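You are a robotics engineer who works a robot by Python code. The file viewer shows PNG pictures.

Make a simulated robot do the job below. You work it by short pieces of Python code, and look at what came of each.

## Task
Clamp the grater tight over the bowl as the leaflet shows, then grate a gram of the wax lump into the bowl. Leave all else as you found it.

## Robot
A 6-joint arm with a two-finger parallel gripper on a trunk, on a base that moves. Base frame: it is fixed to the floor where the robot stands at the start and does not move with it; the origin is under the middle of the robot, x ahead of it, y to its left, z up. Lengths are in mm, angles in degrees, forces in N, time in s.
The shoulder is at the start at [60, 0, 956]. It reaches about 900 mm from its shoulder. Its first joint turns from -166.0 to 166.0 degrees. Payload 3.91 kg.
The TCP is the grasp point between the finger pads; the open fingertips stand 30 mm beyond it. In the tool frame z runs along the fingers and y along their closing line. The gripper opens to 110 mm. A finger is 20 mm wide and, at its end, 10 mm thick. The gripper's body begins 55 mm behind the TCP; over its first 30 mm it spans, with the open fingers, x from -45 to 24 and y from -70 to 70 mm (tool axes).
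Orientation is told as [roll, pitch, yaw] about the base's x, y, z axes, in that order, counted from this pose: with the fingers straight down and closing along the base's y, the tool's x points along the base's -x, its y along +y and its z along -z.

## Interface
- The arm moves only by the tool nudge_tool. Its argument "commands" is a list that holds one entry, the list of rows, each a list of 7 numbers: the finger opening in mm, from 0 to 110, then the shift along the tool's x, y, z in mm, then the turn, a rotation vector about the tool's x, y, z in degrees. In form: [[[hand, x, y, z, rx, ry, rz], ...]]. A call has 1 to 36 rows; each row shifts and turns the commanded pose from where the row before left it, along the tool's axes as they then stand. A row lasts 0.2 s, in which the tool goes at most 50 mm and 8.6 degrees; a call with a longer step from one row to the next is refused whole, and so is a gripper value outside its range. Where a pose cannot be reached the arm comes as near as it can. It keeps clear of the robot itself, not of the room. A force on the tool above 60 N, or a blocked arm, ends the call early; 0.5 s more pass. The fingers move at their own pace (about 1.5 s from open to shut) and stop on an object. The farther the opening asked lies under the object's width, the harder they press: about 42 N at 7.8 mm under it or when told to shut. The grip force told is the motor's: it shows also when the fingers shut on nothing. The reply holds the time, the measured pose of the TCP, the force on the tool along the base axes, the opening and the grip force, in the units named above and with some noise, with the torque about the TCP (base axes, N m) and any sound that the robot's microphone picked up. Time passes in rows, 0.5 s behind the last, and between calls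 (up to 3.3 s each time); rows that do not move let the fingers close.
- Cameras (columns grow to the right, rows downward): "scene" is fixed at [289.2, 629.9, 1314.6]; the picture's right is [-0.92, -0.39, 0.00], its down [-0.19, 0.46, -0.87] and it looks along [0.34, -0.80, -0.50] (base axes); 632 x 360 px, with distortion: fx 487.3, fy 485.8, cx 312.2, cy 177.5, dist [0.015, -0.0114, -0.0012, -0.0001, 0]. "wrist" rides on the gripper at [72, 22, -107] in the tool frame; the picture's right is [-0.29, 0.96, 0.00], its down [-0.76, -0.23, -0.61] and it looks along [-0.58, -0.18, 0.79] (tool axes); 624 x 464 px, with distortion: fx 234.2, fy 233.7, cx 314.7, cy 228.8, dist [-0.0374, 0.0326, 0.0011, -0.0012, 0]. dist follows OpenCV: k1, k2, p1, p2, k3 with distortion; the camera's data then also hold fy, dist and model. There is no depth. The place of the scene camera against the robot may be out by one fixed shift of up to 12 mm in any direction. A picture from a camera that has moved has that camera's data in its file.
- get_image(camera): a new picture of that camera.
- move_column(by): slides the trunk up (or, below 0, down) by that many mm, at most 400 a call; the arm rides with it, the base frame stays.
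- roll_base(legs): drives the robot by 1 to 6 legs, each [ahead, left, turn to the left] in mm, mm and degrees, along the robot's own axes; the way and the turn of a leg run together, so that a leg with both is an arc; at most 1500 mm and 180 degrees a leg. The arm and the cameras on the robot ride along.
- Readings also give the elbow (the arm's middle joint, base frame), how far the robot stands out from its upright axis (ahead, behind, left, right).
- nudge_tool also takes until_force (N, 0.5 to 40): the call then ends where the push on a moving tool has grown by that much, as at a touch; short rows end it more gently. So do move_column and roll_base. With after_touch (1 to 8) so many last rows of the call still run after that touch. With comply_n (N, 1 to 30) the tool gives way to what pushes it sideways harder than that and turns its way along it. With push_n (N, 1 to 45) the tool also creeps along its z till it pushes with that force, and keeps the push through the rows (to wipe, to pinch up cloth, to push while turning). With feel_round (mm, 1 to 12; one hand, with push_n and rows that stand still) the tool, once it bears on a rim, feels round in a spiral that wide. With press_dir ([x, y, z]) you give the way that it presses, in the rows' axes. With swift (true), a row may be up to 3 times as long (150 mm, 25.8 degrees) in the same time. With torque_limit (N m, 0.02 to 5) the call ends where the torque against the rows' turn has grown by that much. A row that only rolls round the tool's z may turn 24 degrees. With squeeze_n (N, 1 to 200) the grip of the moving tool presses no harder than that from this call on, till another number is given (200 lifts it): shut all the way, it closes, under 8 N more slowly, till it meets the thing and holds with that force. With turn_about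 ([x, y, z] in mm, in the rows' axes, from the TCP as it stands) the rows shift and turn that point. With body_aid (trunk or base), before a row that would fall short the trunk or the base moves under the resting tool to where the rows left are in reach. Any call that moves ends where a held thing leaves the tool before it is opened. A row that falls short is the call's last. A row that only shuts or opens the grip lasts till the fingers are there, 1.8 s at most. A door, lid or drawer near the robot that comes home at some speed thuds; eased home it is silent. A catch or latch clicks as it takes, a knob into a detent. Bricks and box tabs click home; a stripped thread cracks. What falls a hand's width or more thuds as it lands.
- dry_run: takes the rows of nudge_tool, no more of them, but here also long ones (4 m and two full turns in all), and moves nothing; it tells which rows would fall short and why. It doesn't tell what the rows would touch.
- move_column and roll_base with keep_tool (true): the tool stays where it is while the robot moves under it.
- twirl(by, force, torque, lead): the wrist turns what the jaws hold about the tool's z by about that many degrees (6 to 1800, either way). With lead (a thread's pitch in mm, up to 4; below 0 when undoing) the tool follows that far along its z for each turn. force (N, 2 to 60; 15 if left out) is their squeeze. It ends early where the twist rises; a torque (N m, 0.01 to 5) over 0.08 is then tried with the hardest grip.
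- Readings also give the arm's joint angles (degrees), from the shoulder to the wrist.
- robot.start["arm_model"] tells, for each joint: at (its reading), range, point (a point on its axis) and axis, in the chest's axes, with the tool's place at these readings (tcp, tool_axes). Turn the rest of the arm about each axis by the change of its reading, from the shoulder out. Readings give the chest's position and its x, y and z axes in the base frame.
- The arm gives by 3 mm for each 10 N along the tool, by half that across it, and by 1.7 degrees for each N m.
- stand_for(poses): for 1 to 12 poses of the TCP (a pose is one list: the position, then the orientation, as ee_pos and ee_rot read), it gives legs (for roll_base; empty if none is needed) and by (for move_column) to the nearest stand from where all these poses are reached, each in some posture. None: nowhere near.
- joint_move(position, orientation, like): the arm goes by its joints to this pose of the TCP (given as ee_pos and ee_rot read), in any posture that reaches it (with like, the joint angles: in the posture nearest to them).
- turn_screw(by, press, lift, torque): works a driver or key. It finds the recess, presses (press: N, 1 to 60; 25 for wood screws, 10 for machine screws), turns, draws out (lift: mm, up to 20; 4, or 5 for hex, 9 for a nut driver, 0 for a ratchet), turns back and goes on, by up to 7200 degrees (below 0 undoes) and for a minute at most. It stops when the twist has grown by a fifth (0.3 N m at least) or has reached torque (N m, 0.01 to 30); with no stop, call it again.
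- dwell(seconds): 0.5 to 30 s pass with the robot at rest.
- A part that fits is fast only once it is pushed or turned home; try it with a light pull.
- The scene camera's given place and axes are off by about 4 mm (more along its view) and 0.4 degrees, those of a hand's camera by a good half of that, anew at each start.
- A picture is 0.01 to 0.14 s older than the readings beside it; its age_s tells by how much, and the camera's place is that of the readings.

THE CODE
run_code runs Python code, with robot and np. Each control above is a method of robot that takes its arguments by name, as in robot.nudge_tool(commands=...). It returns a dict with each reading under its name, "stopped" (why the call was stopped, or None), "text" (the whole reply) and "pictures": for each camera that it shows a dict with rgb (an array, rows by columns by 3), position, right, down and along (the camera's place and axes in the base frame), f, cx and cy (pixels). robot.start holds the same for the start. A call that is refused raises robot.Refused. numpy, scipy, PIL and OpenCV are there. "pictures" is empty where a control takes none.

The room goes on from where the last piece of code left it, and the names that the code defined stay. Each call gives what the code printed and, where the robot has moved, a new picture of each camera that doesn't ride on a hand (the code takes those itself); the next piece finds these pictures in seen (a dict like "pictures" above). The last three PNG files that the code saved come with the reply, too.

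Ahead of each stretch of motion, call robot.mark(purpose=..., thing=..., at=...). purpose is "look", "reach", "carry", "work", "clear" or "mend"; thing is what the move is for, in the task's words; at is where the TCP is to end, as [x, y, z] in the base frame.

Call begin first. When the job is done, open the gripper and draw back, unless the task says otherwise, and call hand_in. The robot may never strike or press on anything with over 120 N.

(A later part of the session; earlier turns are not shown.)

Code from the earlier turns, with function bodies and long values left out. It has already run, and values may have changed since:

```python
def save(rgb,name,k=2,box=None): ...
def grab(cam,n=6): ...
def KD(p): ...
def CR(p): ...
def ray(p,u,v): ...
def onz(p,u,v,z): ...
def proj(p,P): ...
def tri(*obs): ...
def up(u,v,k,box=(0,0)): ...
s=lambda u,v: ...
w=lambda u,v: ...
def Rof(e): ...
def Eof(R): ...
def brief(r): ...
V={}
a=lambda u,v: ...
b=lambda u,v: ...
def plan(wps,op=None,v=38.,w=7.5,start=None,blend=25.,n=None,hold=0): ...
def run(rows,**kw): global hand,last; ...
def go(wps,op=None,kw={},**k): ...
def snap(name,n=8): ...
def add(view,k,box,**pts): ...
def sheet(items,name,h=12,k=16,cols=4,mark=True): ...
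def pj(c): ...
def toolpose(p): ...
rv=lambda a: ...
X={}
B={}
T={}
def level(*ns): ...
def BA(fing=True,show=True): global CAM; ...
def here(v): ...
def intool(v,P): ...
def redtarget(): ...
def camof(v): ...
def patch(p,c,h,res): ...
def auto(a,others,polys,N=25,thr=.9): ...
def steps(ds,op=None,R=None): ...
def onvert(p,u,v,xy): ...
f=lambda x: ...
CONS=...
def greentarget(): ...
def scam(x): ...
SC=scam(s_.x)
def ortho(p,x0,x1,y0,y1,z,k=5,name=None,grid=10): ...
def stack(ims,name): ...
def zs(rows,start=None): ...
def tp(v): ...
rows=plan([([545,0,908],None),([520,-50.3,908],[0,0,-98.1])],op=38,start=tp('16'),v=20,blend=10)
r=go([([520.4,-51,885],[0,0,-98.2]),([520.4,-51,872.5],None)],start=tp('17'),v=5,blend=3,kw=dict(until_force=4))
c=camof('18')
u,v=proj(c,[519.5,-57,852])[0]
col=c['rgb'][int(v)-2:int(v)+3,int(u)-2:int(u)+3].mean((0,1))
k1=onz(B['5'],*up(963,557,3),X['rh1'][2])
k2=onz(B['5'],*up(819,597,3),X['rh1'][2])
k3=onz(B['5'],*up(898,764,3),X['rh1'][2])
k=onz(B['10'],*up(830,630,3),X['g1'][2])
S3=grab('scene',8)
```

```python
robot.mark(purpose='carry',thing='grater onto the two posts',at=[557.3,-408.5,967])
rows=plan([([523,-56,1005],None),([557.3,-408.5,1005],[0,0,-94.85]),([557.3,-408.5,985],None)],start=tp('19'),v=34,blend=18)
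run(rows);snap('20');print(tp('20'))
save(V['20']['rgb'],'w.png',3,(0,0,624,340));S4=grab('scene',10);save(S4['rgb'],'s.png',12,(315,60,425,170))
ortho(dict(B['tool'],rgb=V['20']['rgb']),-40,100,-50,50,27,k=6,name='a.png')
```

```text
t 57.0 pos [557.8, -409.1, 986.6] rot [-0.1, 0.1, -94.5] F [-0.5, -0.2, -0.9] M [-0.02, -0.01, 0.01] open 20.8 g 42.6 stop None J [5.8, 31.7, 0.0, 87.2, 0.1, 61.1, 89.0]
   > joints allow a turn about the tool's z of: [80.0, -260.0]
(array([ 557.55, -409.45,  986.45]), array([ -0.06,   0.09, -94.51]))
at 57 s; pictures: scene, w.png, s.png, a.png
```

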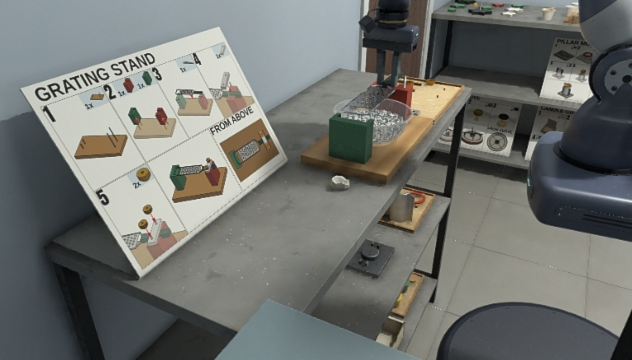

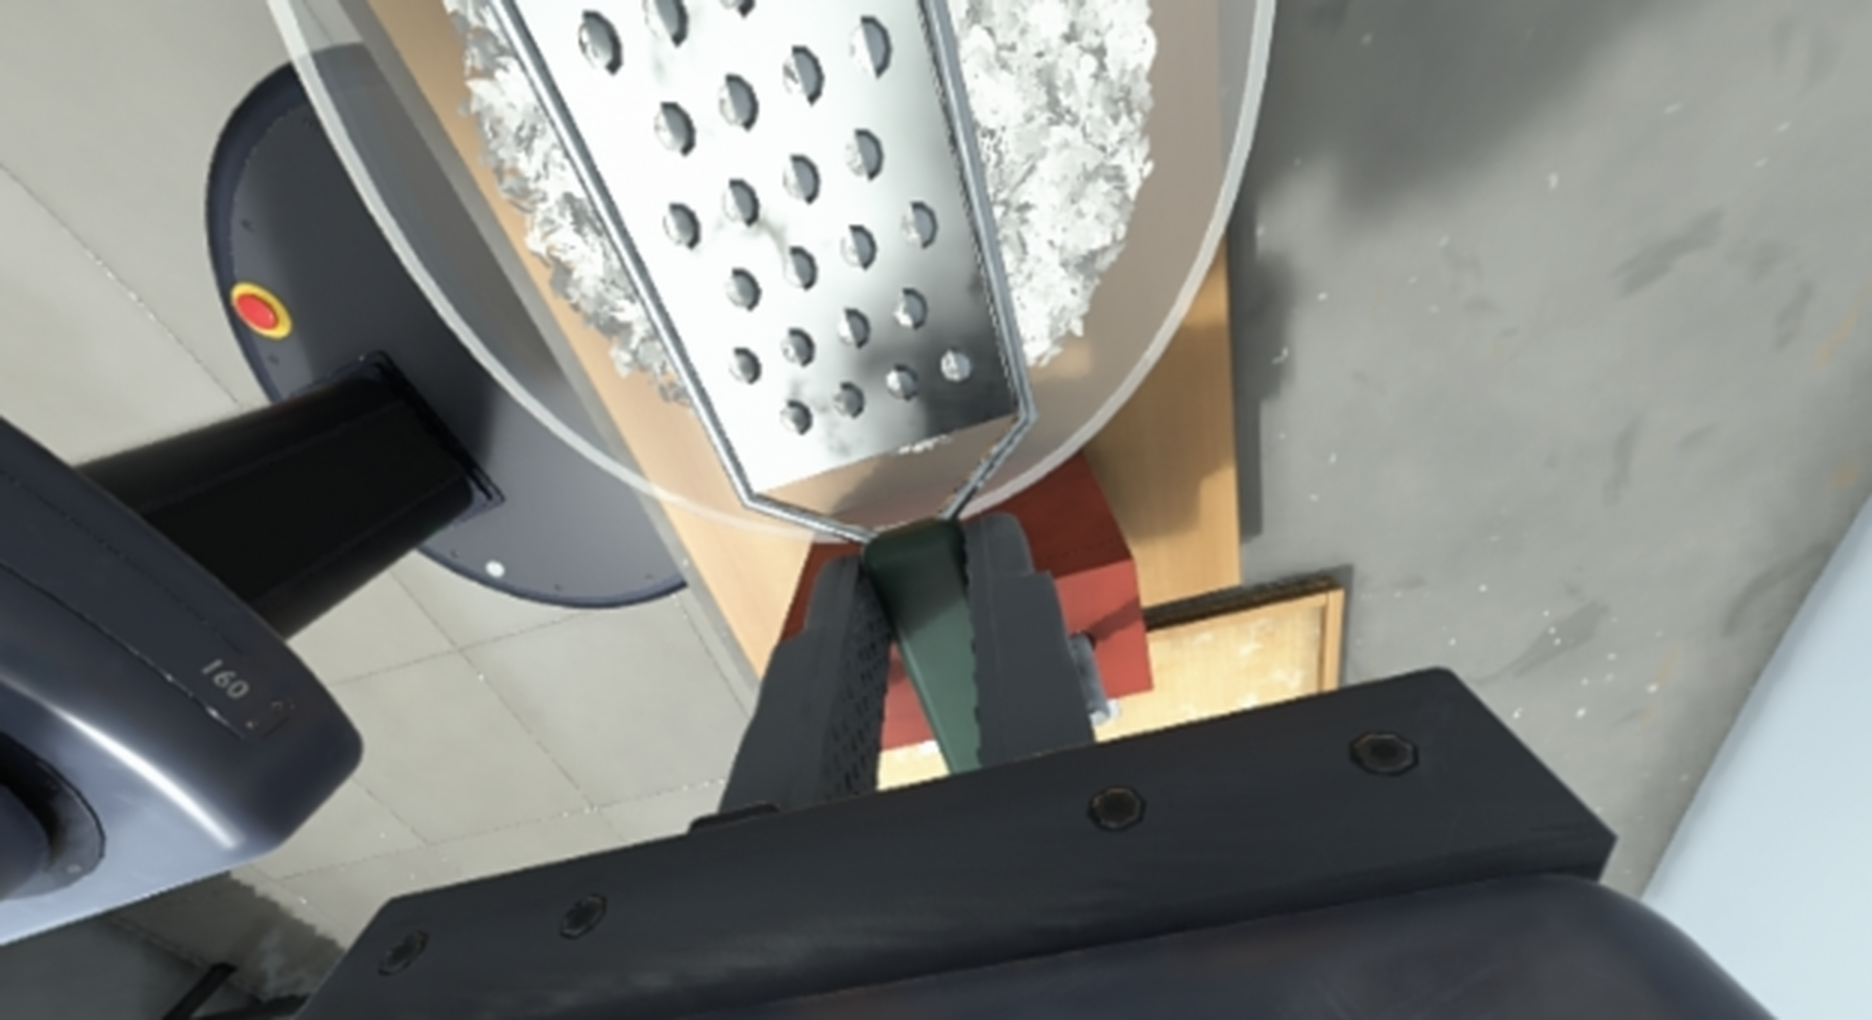

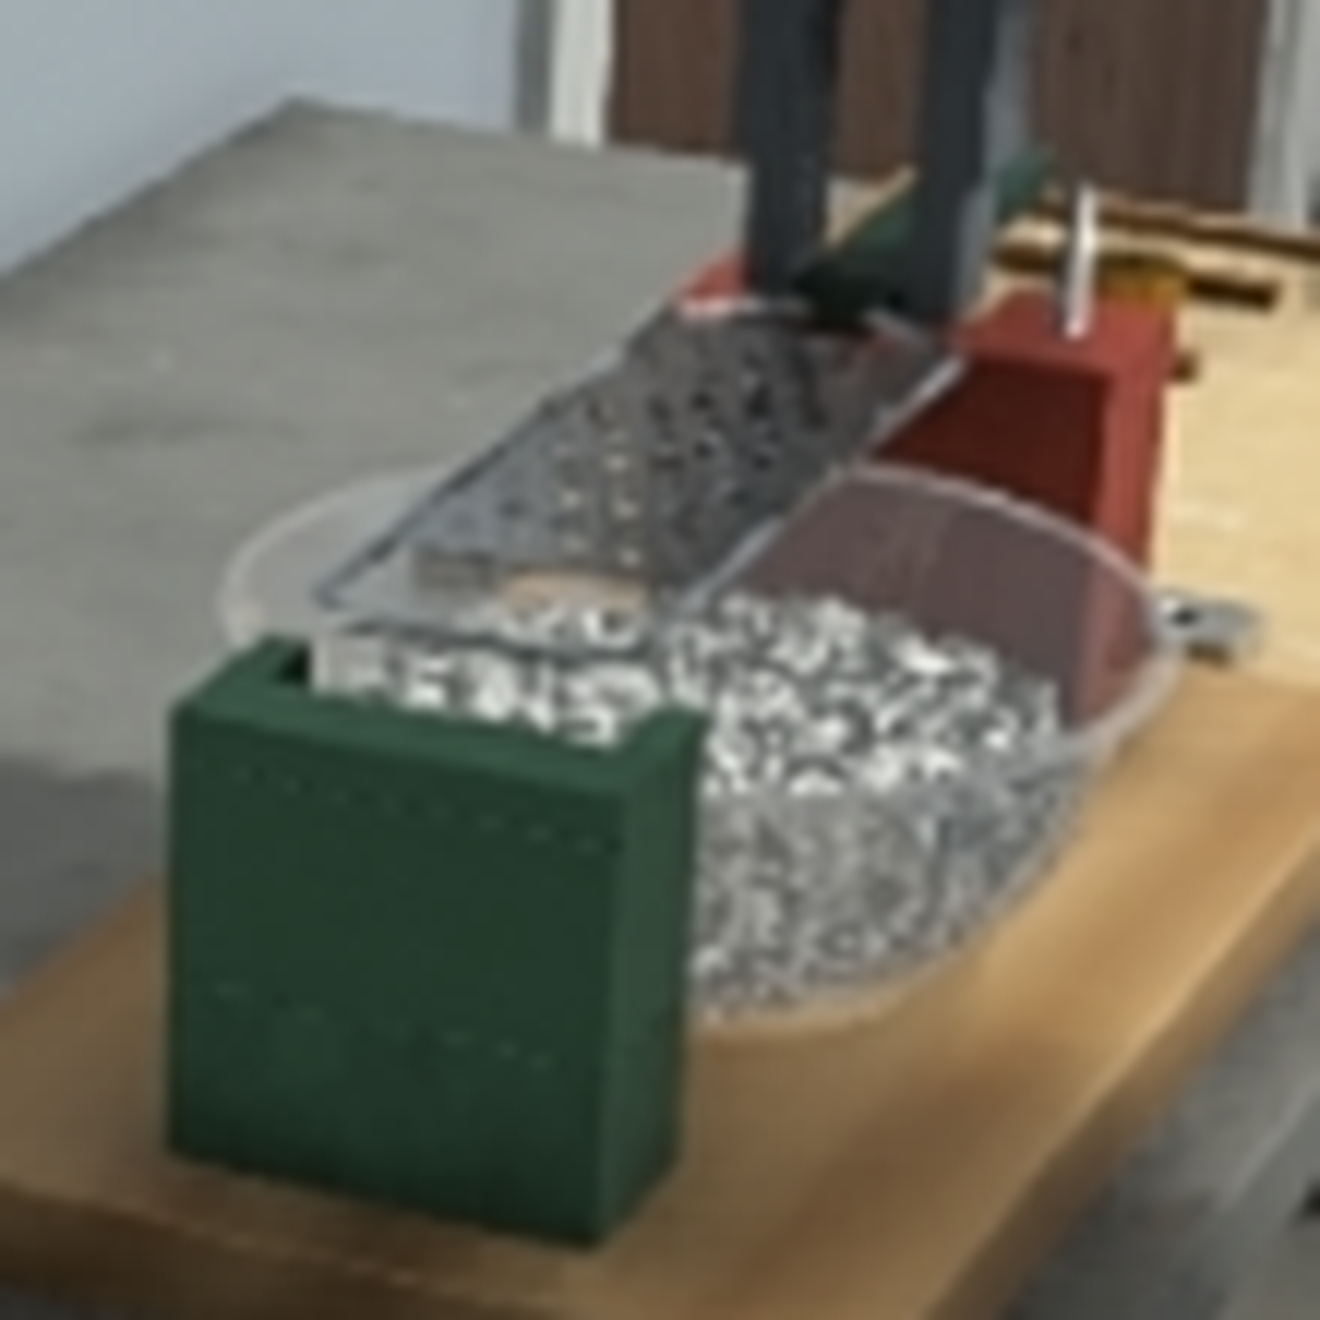

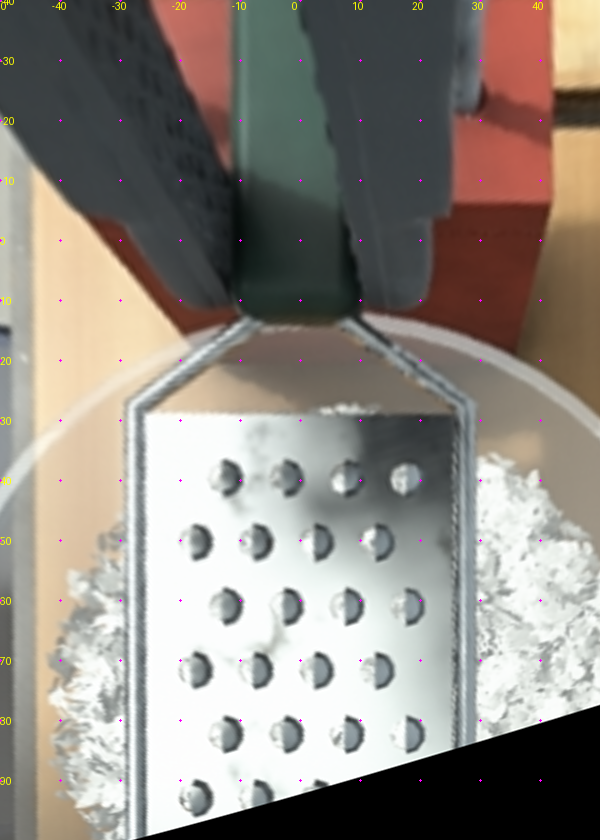

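```python
add('20',3,(0,0),bc3=(1241,583),tc3=(1342,587))
auto('7',['20'],[([(1210,10),(1850,10),(1560,700),(1300,480)],840)],N=22,thr=.9)
BA(show=False);print(here('20'))
for uv in[(1134,559),(1153,688)]:
    P=onz(B['20'],*up(*uv,3),945.2);print(P,intool('20',P))
q=lambda u,v,z:onz(SC,*up(u,v,12,(315,60)),z)
print('green',[q(*uv,945.2) for uv in[(172,711),(625,788),(706,712),(272,634),(311,641),(667,705)]])
print('toe',[q(*uv,956.3) for uv in[(330,622),(580,660),(655,643),(325,598)]])
for t in([192.5,20,30.2],[192.5,-20,30.2],[185,-27.5,30.2],[185,27.5,30.2]):print(T['20'][0]+T['20'][1]@np.array(t))
for t in([19,40,0],[19,-40,0],[-19,-40,0],[-19,40,0],[-19,31,0],[-19,-31,0]):print(np.array([573.8,-212.7,945.2])+Rof([0,0,-94.7])@np.array(t))
print(here('14'))
```

```text
matches 15
cam [-3.63  2.21  4.53 -0.13 -0.08 -0.06  9.84 29.22  0.46] sd [0.32 0.22 1.14 0.04 0.06 0.07 0.17 0.99 0.26] rms 0.2
big [('g1', '1', [-0.9, 0.3]), ('bh2', '1', [0.8, 0.7])]
(array([ 557.47, -409.74,  987.07]), array([ -0.02,   0.06, -94.52]))
[ 600.33 -428.16  945.2 ] [-15.03  44.2   41.83]
[ 597.05 -466.77  945.2 ] [-53.78  43.98  41.79]
green [array([ 613.15, -195.19,  945.2 ]), array([ 535.58, -193.25,  945.2 ]), array([ 532.91, -228.44,  945.2 ]), array([ 609.97, -233.22,  945.2 ]), array([ 602.85, -232.78,  945.2 ]), array([ 539.64, -228.86,  945.2 ])]
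toe [array([ 593.52, -215.47,  956.3 ]), array([ 550.75, -215.44,  956.3 ]), array([ 541.81, -227.16,  956.3 ]), array([ 597.96, -225.25,  956.3 ])]
[ 592.57 -219.38  957.07]
[ 552.69 -216.22  957.09]
[ 544.62 -223.11  957.08]
[ 599.45 -227.44  957.06]
[ 615.22 -197.04  945.2 ]
[ 535.49 -190.49  945.2 ]
[ 532.38 -228.36  945.2 ]
[ 612.11 -234.91  945.2 ]
[ 603.14 -234.18  945.2 ]
[ 541.35 -229.1   945.2 ]
(array([ 573.58, -213.55,  942.6 ]), array([  0.08,   0.18, -94.65]))
at 57 s; pictures: none, as the robot has not moved
```

```python
run(steps([[-0.3,0.7,-3,-0.28],[0,0,-4]]+[[0,0,-2]]*5+[[0,0,-1.2]]*6,R=T['20'][1]),until_force=3)
snap('21');print(tp('21'))
save(V['21']['rgb'],'w.png',3,(0,0,624,340));S5=grab('scene',10);save(S5['rgb'],'s.png',12,(315,60,425,170))
```

```text
t 59.5 pos [558.5, -408.9, 967.8] rot [-0.1, 0.4, -94.7] F [-1.0, 0.2, 0.1] M [0.19, -0.05, -0.03] open 20.8 g 42.3 stop stopped in row 10: the force on the tool changed by as much as was asked; the commanded pose now lies on the row's line, as far along as the tool got J [5.8, 33.4, 0.0, 88.5, 0.5, 58.2, 88.8]
   > joints allow a turn about the tool's z of: [80.0, -260.0]
   > stopped in row 10: the force on the tool changed by as much as was asked; the commanded pose now lies on the row's line, as far along as the tool got
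(array([ 557.94, -408.66,  967.33]), array([ -0.04,   0.37, -94.7 ]))
at 60 s; pictures: scene, w.png, s.png
```

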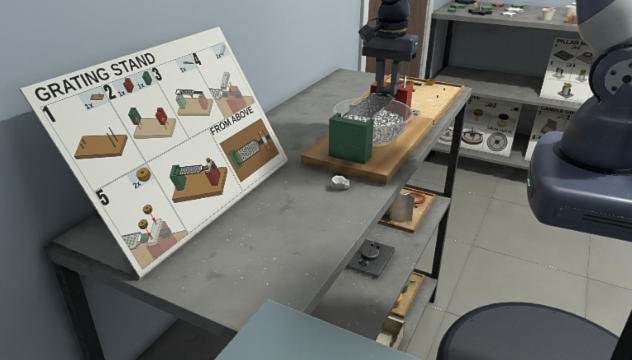

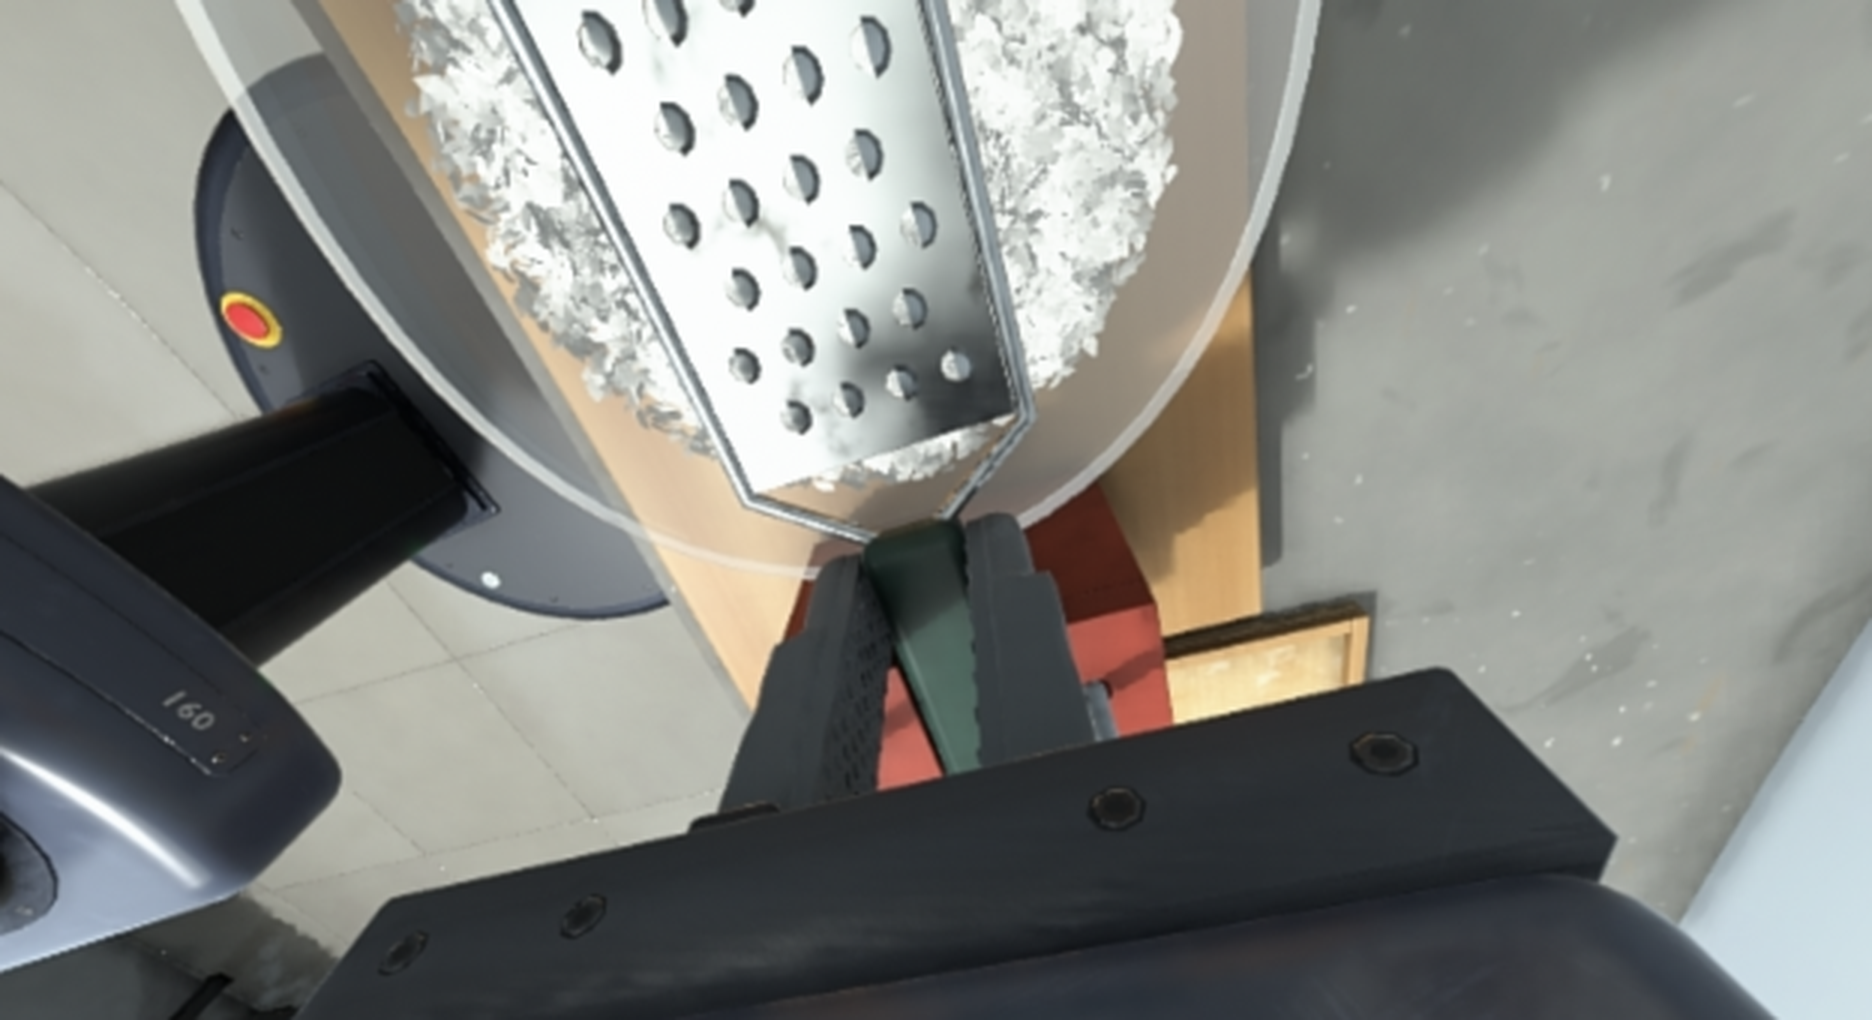

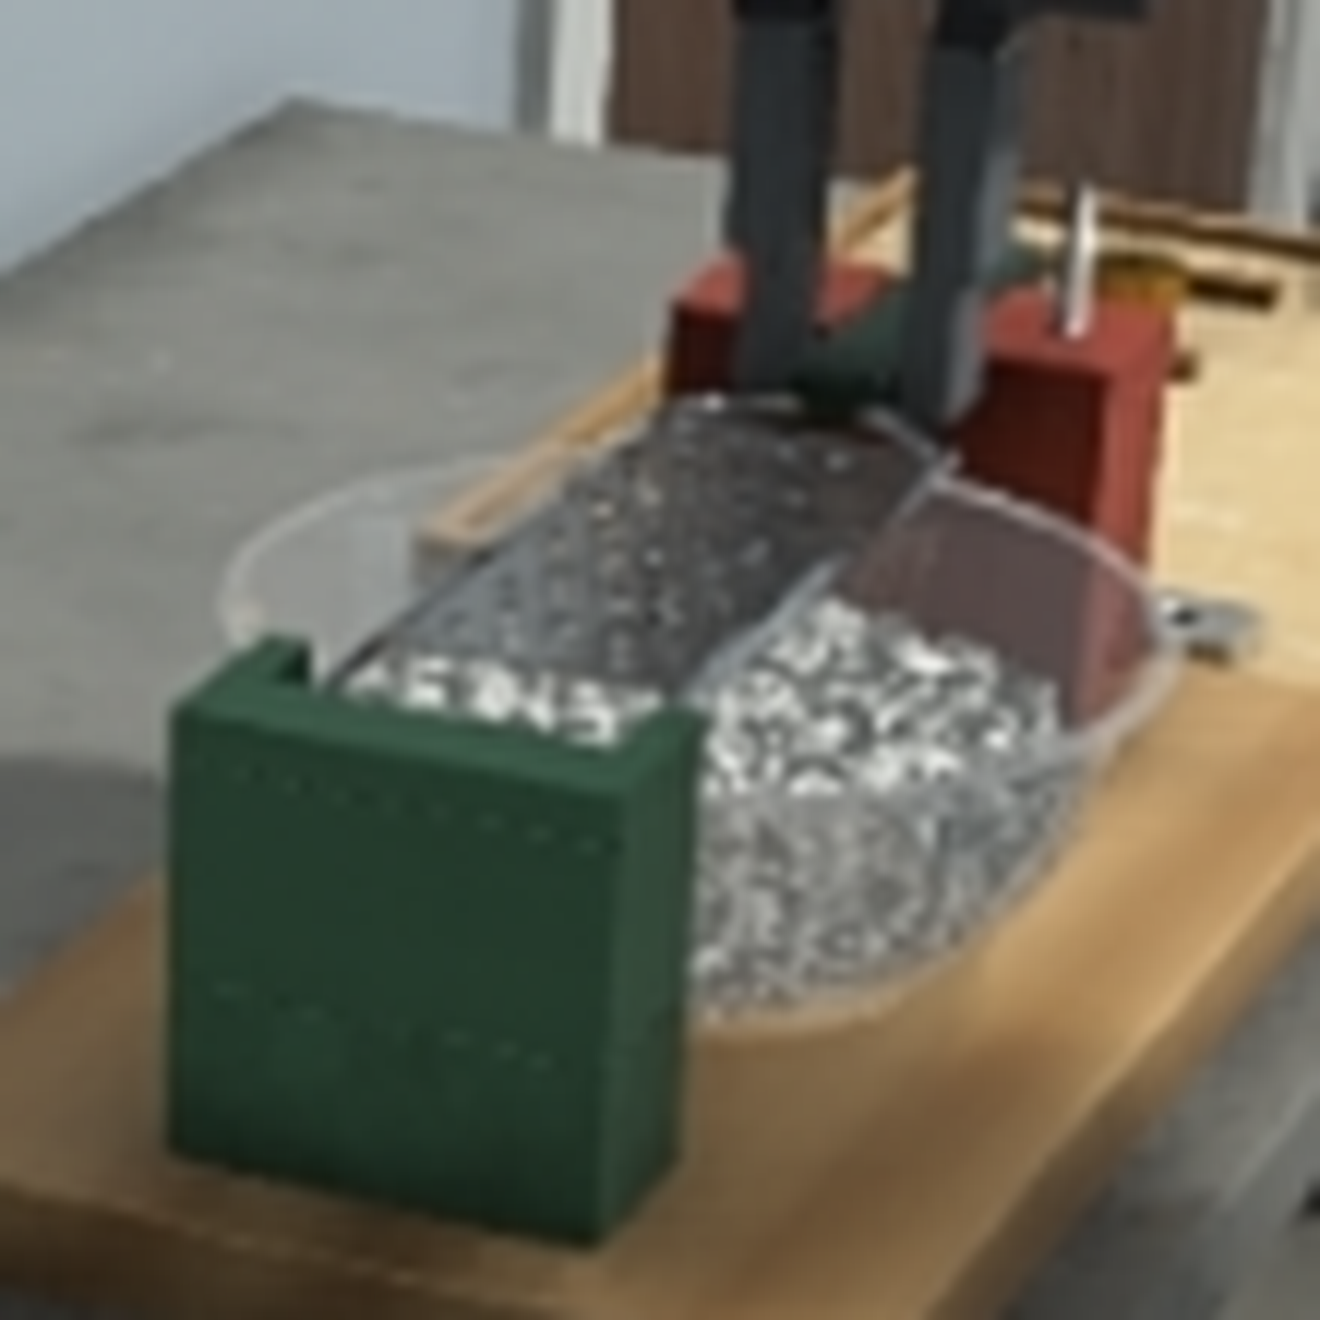

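```python
add('3',3,(0,0),ba=(774,338),bb=(825,323),bcn=(880,516),bd=(836,525));add('4',3,(0,0),bcn=(1220,300),bd=(1153,319));add('5',3,(0,0),bcn=(1337,358),bd=(1239,377))
add('10',3,(0,0),bcn=(602,380),bd=(663,345));add('11',3,(0,0),bcn=(523,438),bd=(597,393));add('2',8,(110,140),ba=(1077,316),bb=(1172,298))
CONS+=[level('bh1','ba','bb','bcn','bd')]
BA(show=False)
for n in('bh1','bh2','ba','bb','bcn','bd','gb2'):print(n,X[n])
bc=(X['bh1']+X['bh2'])/2;d=X['bh2']-X['bh1'];by=np.degrees(np.arctan2(d[1],d[0]));print(bc,by,np.linalg.norm(d))
def barR(y,t=12): return rv(t*np.array([np.cos(np.radians(y)),np.sin(np.radians(y)),0]))@Rof([0,0,y-90])
Rb=barR(by);tip=np.array([bc[0],bc[1],844.7+2.1+1.3]);Pb=tip-Rb@[0,0,30];print(Pb,Eof(Rb))
rows=plan([([558,-409,1022],None),([Pb[0],Pb[1]+25,1022],Eof(Rb)),(Pb+[0,0,95],None),(Pb+[0,0,45],None)],op=104,blend=16,start=tp('21'),v=36)
for r,p in zip(rows,zs(rows)):
    if p[1]>-430:r[0]=34.
d=robot.dry_run(commands=[rows])['text'];print(d,len(rows));print(zs(rows))
if 'every row' in d:
    robot.mark(purpose='clear',thing='grater',at=[558,-409,1020])
    run([[34,0,0,0,0,0,0]])
    robot.mark(purpose='reach',thing='clamp bar',at=[float(x) for x in Pb])
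    run(rows);snap('22');save(V['22']['rgb'],'w.png',3,(0,0,624,340));save(grab('scene')['rgb'],'s.png',8,(310,10,480,170))
```

```text
cam [-3.59  2.15  4.47 -0.15 -0.08 -0.06  9.85 29.22  0.47] sd [0.31 0.21 1.14 0.04 0.05 0.07 0.17 0.99 0.26] rms 0.21
big [('g1', '1', [-0.9, 0.3]), ('bh2', '1', [0.8, 0.7]), ('bcn', '5', [0.9, -0.3])]
bh1 [ 515.02 -533.7   854.32]
bh2 [ 572.52 -539.87  854.32]
ba [ 498.53 -543.08  854.31]
bb [ 500.35 -520.17  854.32]
bcn [ 589.3  -530.82  854.37]
bd [ 586.82 -553.31  854.27]
gb2 [ 550.3  -573.23  844.76]
[ 543.77 -536.79  854.32] -6.1238405970071925 57.825325796532695
[ 543.11 -542.99  877.44] [  0.    12.   -96.12]
every row is in reach 10
[[ 558.52 -408.98  979.06]
 [ 558.57 -409.13 1001.57]
 [ 556.83 -422.28 1022.2 ]
 [ 552.3  -455.48 1022.45]
 [ 547.73 -488.94 1022.44]
 [ 544.05 -518.82 1016.51]
 [ 543.69 -535.34  988.53]
 [ 543.66 -543.22  956.63]
 [ 543.64 -543.21  934.12]
 [ 543.62 -543.2   922.86]]
t 60.5 pos [557.5, -408.3, 965.7] rot [0.1, -0.1, -94.7] F [-0.5, -0.7, 0.2] M [-0.03, 0.0, 0.01] open 33.8 g 0.1 stop None J [5.6, 33.3, 0.0, 88.7, 0.0, 57.8, 89.3]
   > mean force: [0.08, -0.25, 0.07]
   > joints allow a turn about the tool's z of: [80.0, -260.0]
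t 62.9 pos [542.2, -544.5, 923.4] rot [-0.2, 11.6, -96.4] F [0.2, -0.3, 0.3] M [0.02, -0.02, 0.02] open 103.0 g 0.0 stop None J [27.5, 42.0, 0.0, 84.1, 12.7, 58.7, 62.0]
   > joints allow a turn about the tool's z of: [110.0, -230.0]
at 63 s; pictures: scene, w.png, s.png
```

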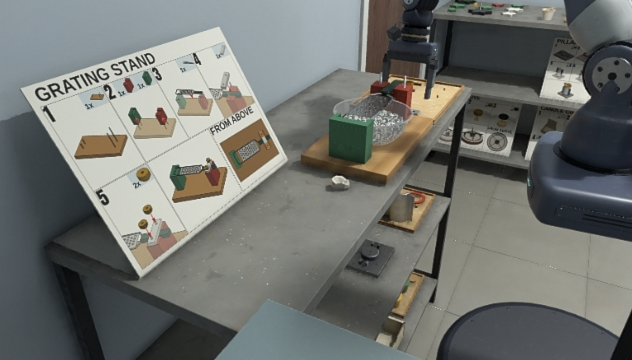

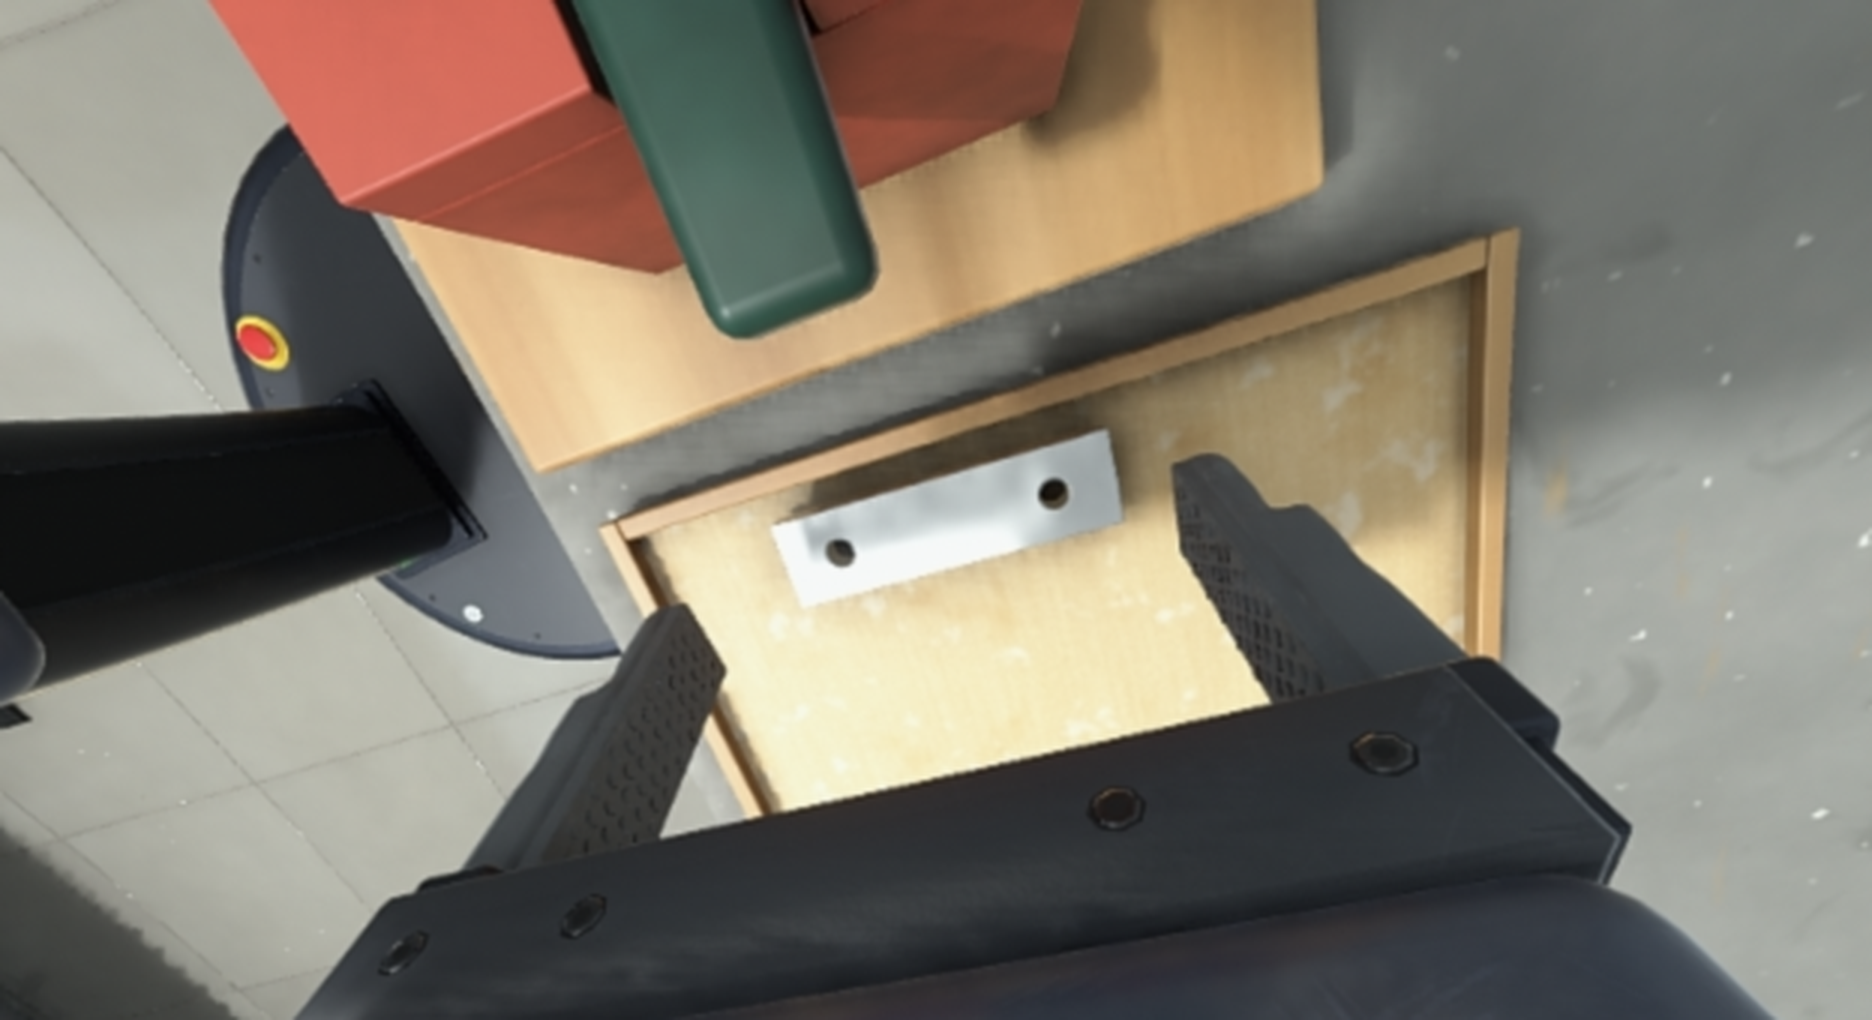

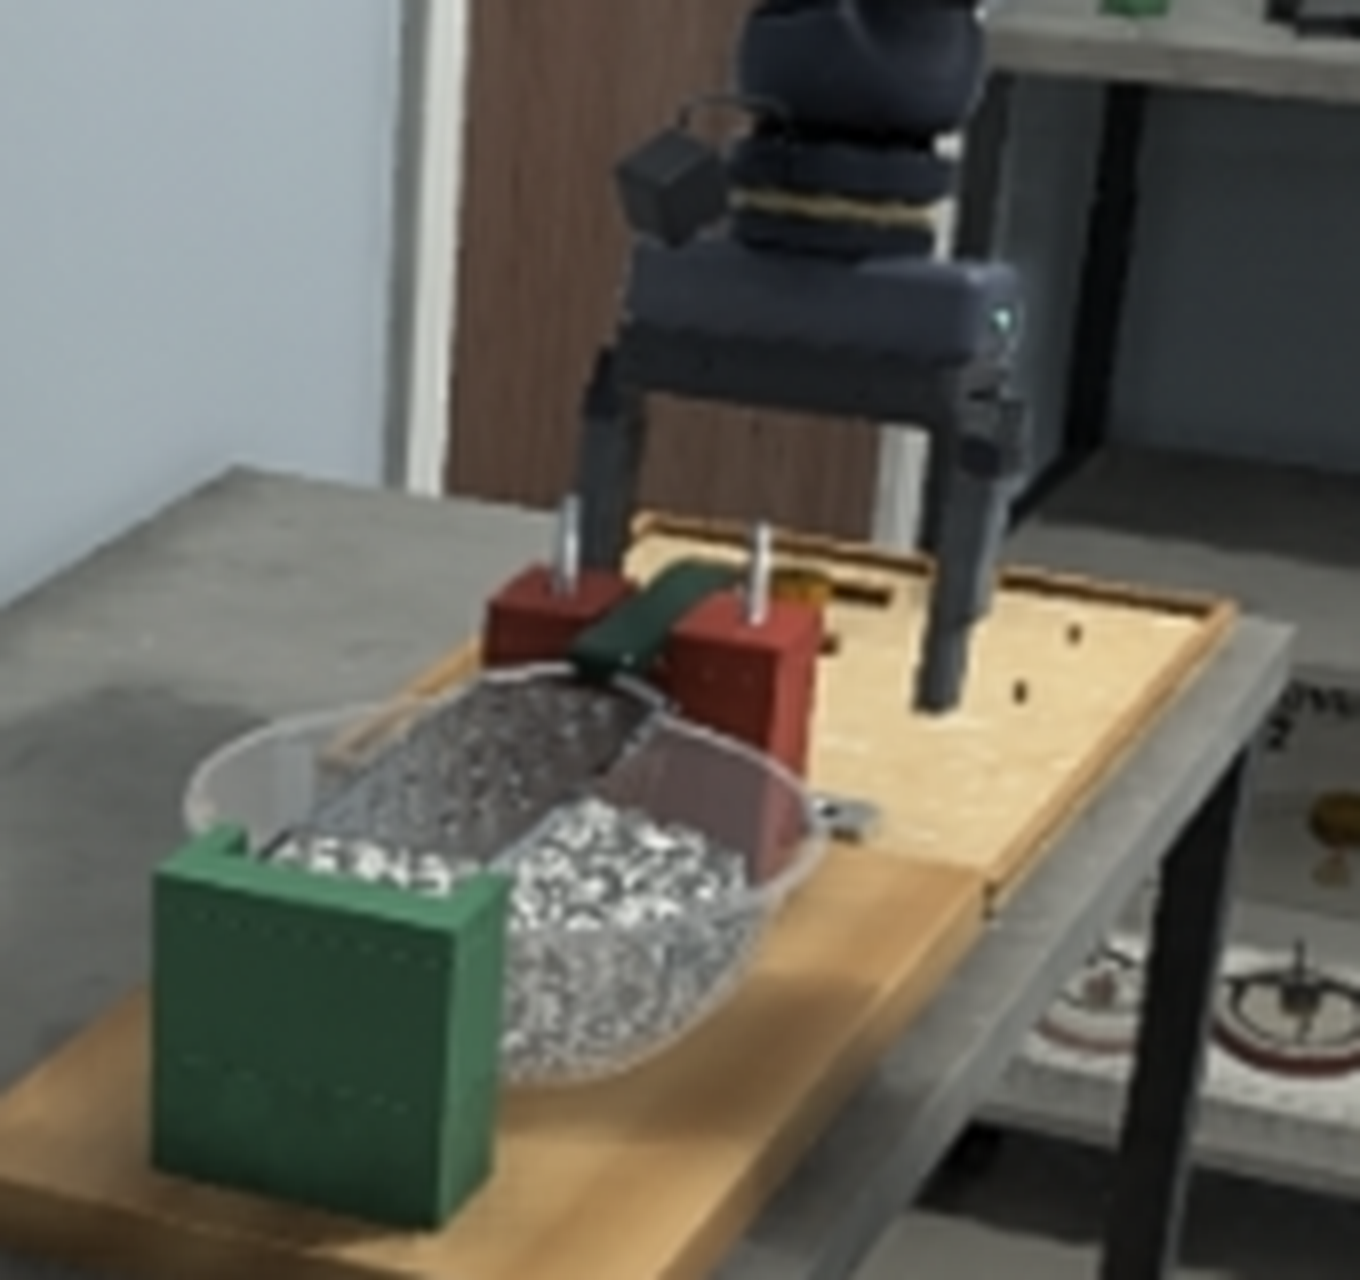

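```python
add('22',3,(0,0),bh1=(839.5,552.5),bh2=(1053,493.5),bb=(773,526),bcn=(1107,430),bd=(1123,520),ba=(804,607),bc2=(536,473),bc3=(1323,185),tc1=(598,527),tc3=(1521,227))
BA(show=False)
bc=(X['bh1']+X['bh2'])/2;d=X['bh2']-X['bh1'];by=np.degrees(np.arctan2(d[1],d[0]));Rb=barR(by);Pb=np.array([bc[0],bc[1],848.3])-Rb@[0,0,30];print(bc,by,Pb,here('22'))
r=go([(Pb+[0,0,18],Eof(Rb)),(Pb,None)],start=here('22'),v=5,blend=3,kw=dict(until_force=4))
snap('23');print(tp('23'))
c=camof('23');u,v=proj(c,X['bh2'])[0];col=c['rgb'][int(v):int(v)+2,int(u):int(u)+2].mean((0,1));print(col)
if r['stopped'] is None and col.mean()<110:
    run([[76,0,0,0,0,0,0]]*2);snap('24');print(tp('24'));save(V['24']['rgb'],'w.png',3,(0,0,624,340))
else: save(V['23']['rgb'],'w.png',3,(0,0,624,340))
```

```text
cam [-3.62  2.12  4.19 -0.15 -0.09 -0.06  9.84 28.89  0.45] sd [0.31 0.21 1.16 0.04 0.05 0.07 0.17 1.01 0.26] rms 0.22
big [('g1', '1', [-0.9, 0.3]), ('bh2', '1', [0.9, 0.6]), ('bcn', '5', [1.0, -0.3]), ('bcn', '11', [-0.1, -1.0])]
[ 543.77 -536.58  854.3 ] -6.223271160553495 [ 543.1  -542.78  877.64] (array([ 541.36, -544.32,  922.15]), array([ -0.13,  11.59, -96.38]))
t 65.5 pos [544.2, -539.9, 878.2] rot [0.4, 11.9, -96.3] F [-0.9, -0.1, 0.6] M [-0.04, 0.06, 0.01] open 103.0 g 0.0 stop None J [27.2, 46.9, 0.0, 85.1, 14.1, 52.8, 60.4]
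   > joints allow a turn about the tool's z of: [110.0, -230.0]
(array([ 544.35, -539.66,  878.15]), array([  0.32,  11.85, -96.3 ]))
[67.09 58.38 42.06]
t 66.5 pos [544.2, -541.7, 879.0] rot [0.3, 11.9, -96.3] F [-0.3, -0.3, 0.0] M [-0.01, -0.01, -0.03] open 89.3 g 42.0 stop None J [27.2, 46.9, 0.0, 84.9, 14.1, 53.0, 60.4]
   > mean force: [0.32, -0.06, 0.08]
   > joints allow a turn about the tool's z of: [110.0, -230.0]
(array([ 544.08, -541.66,  878.67]), array([  0.29,  11.83, -96.29]))
at 67 s; pictures: scene, w.png
```

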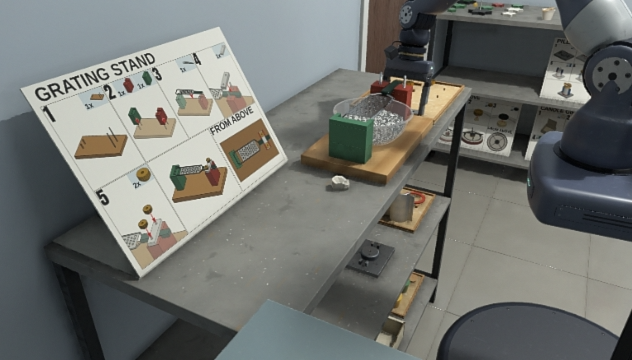

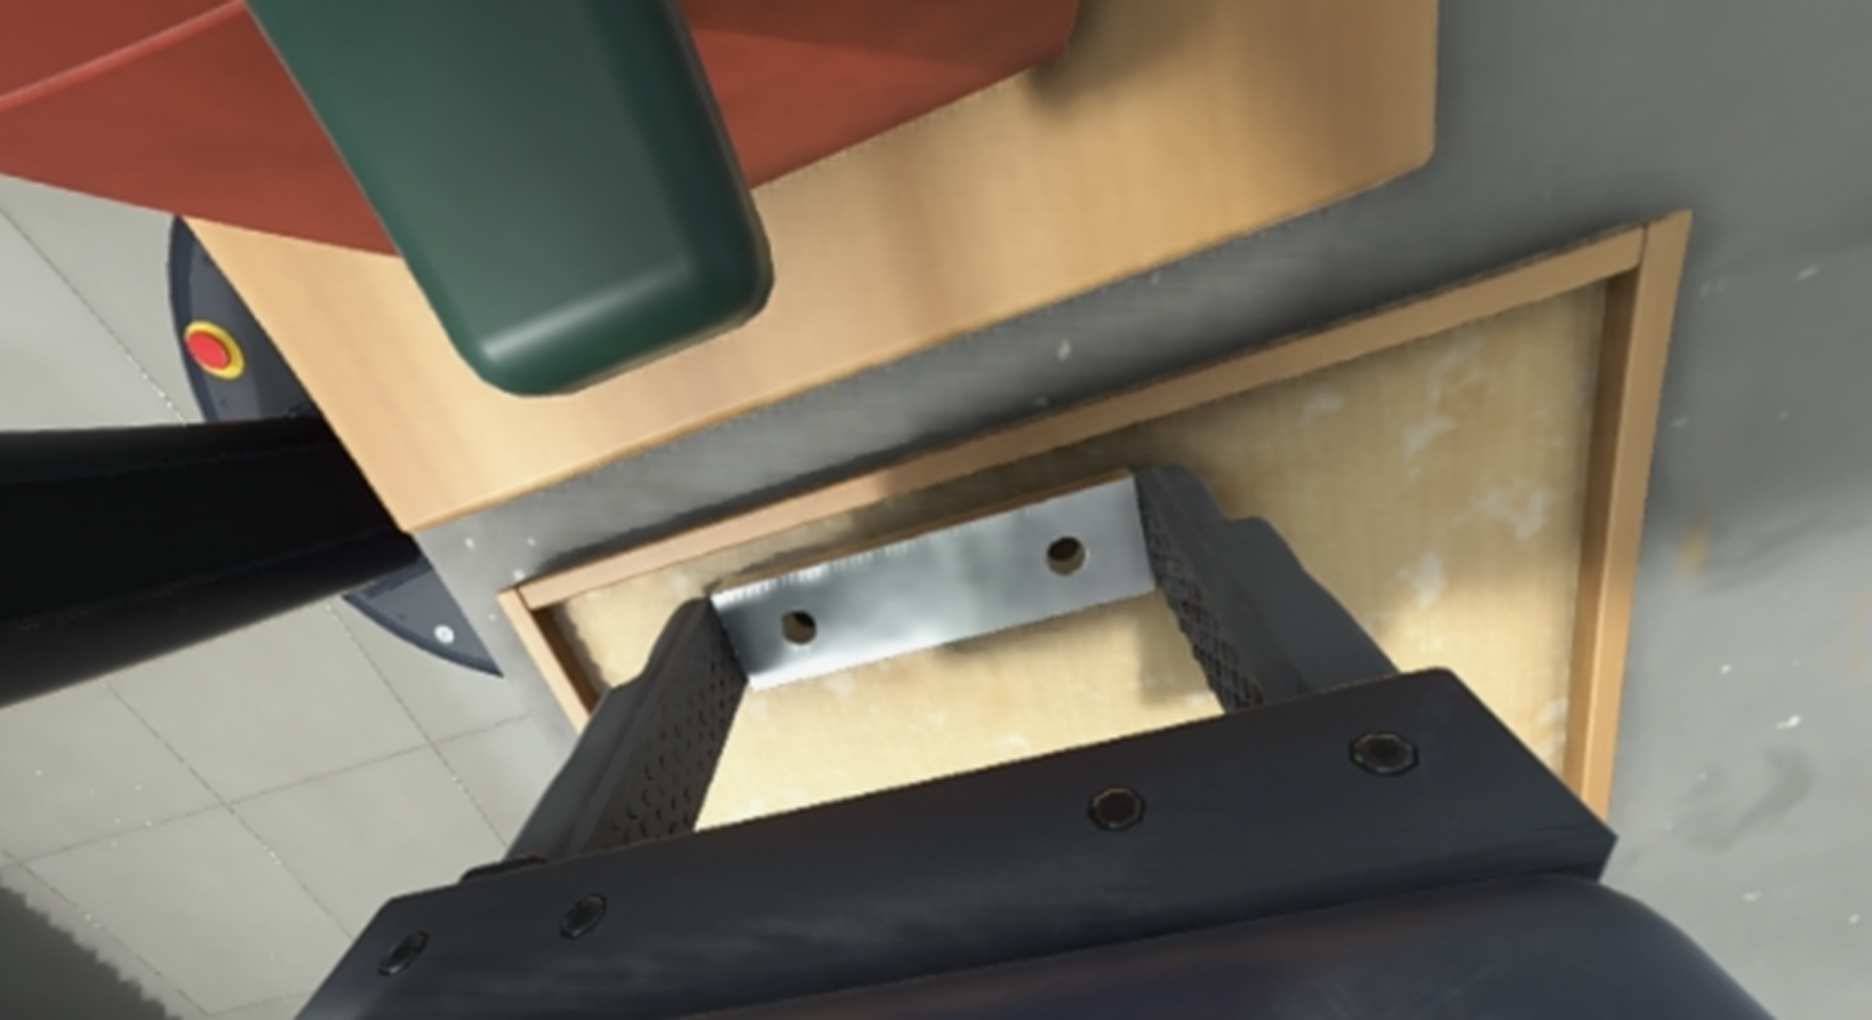

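```python
add('24',3,(0,0),bc2=(408,534),bc3=(1434,160),tc1=(497,595),tc3=(1693,208))
auto('22',['24','23'],[([(1540,150),(1860,150),(1860,800),(1540,680)],840),([(1170,410),(1440,320),(1450,620),(1330,500),(1170,450)],844.7),([(540,480),(1200,260),(1250,280),(600,510)],840)],N=8,thr=.9)
BA(show=False)
def bartarget(v='24',uvs=((798.5,627.5),(1066,555))):
    h=[onz(B[v],*up(*uv,3),X['bh1'][2]) for uv in uvs]
    ht=[intool(v,p-[0,0,9.5]) for p in h]
    d=X['s2t']-X['s1t'];e=h[1]-h[0]
    R=rv([0,0,np.degrees(np.arctan2(d[1],d[0])-np.arctan2(e[1],e[0]))])@T[v][1];P=(X['s1t']+X['s2t'])/2-R@(ht[0]+ht[1])/2
    print(ht,P,Eof(R));return P,Eof(R)
P,E=bartarget();print(here('24'))
robot.mark(purpose='carry',thing='clamp bar onto the studs',at=[float(P[0]),float(P[1]),float(P[2]-26)])
go([([544,-542,P[2]+16],None),(P+[-1.7,-20,10],E)],start=here('24'),v=28,blend=22)
snap('25');save(V['25']['rgb'],'w.png',3,(0,0,624,340));save(V['25']['rgb'],'a.png',10,(225,125,400,250))
```

```text
matches 24
cam [-3.65  2.1   4.19 -0.15 -0.09 -0.06  9.83 28.84  0.42] sd [0.3  0.2  1.14 0.04 0.05 0.07 0.17 0.98 0.25] rms 0.4
big [('bc2', '0', [-0.9, 0.0]), ('g1', '1', [-0.9, 0.3]), ('bh2', '1', [0.9, 0.6]), ('bcn', '5', [1.1, -0.3]), ('bcn', '11', [-0.1, -1.0]), ('_22_1_1', '22', [-1.7, 3.4]), ('_22_1_1', '24', [0.7, -0.8]), ('_22_1_2', '24', [6.2, 0.9]), ('_22_1_2', '23', [-1.1, -1.6]), ('_22_2_3', '24', [-0.8, 1.0]), ('_22_2_3', '23', [3.9, -0.4])]
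[array([ -2.84, -29.58,  33.99]), array([-2.71, 28.76, 34.32])] [ 553.37 -447.4  1007.27] [  0.3   11.82 -94.74]
(array([ 544.15, -540.79,  878.79]), array([  0.3 ,  11.82, -96.32]))
t 68.9 pos [551.4, -467.5, 1018.0] rot [0.0, 11.8, -95.0] F [-0.7, 0.2, -0.9] M [0.0, 0.0, 0.01] open 89.3 g 41.7 stop None J [18.4, 30.9, 0.0, 83.3, 12.4, 69.0, 72.0]
   > joints allow a turn about the tool's z of: [100.0, -240.0]
at 69 s; pictures: scene, w.png, a.png
```

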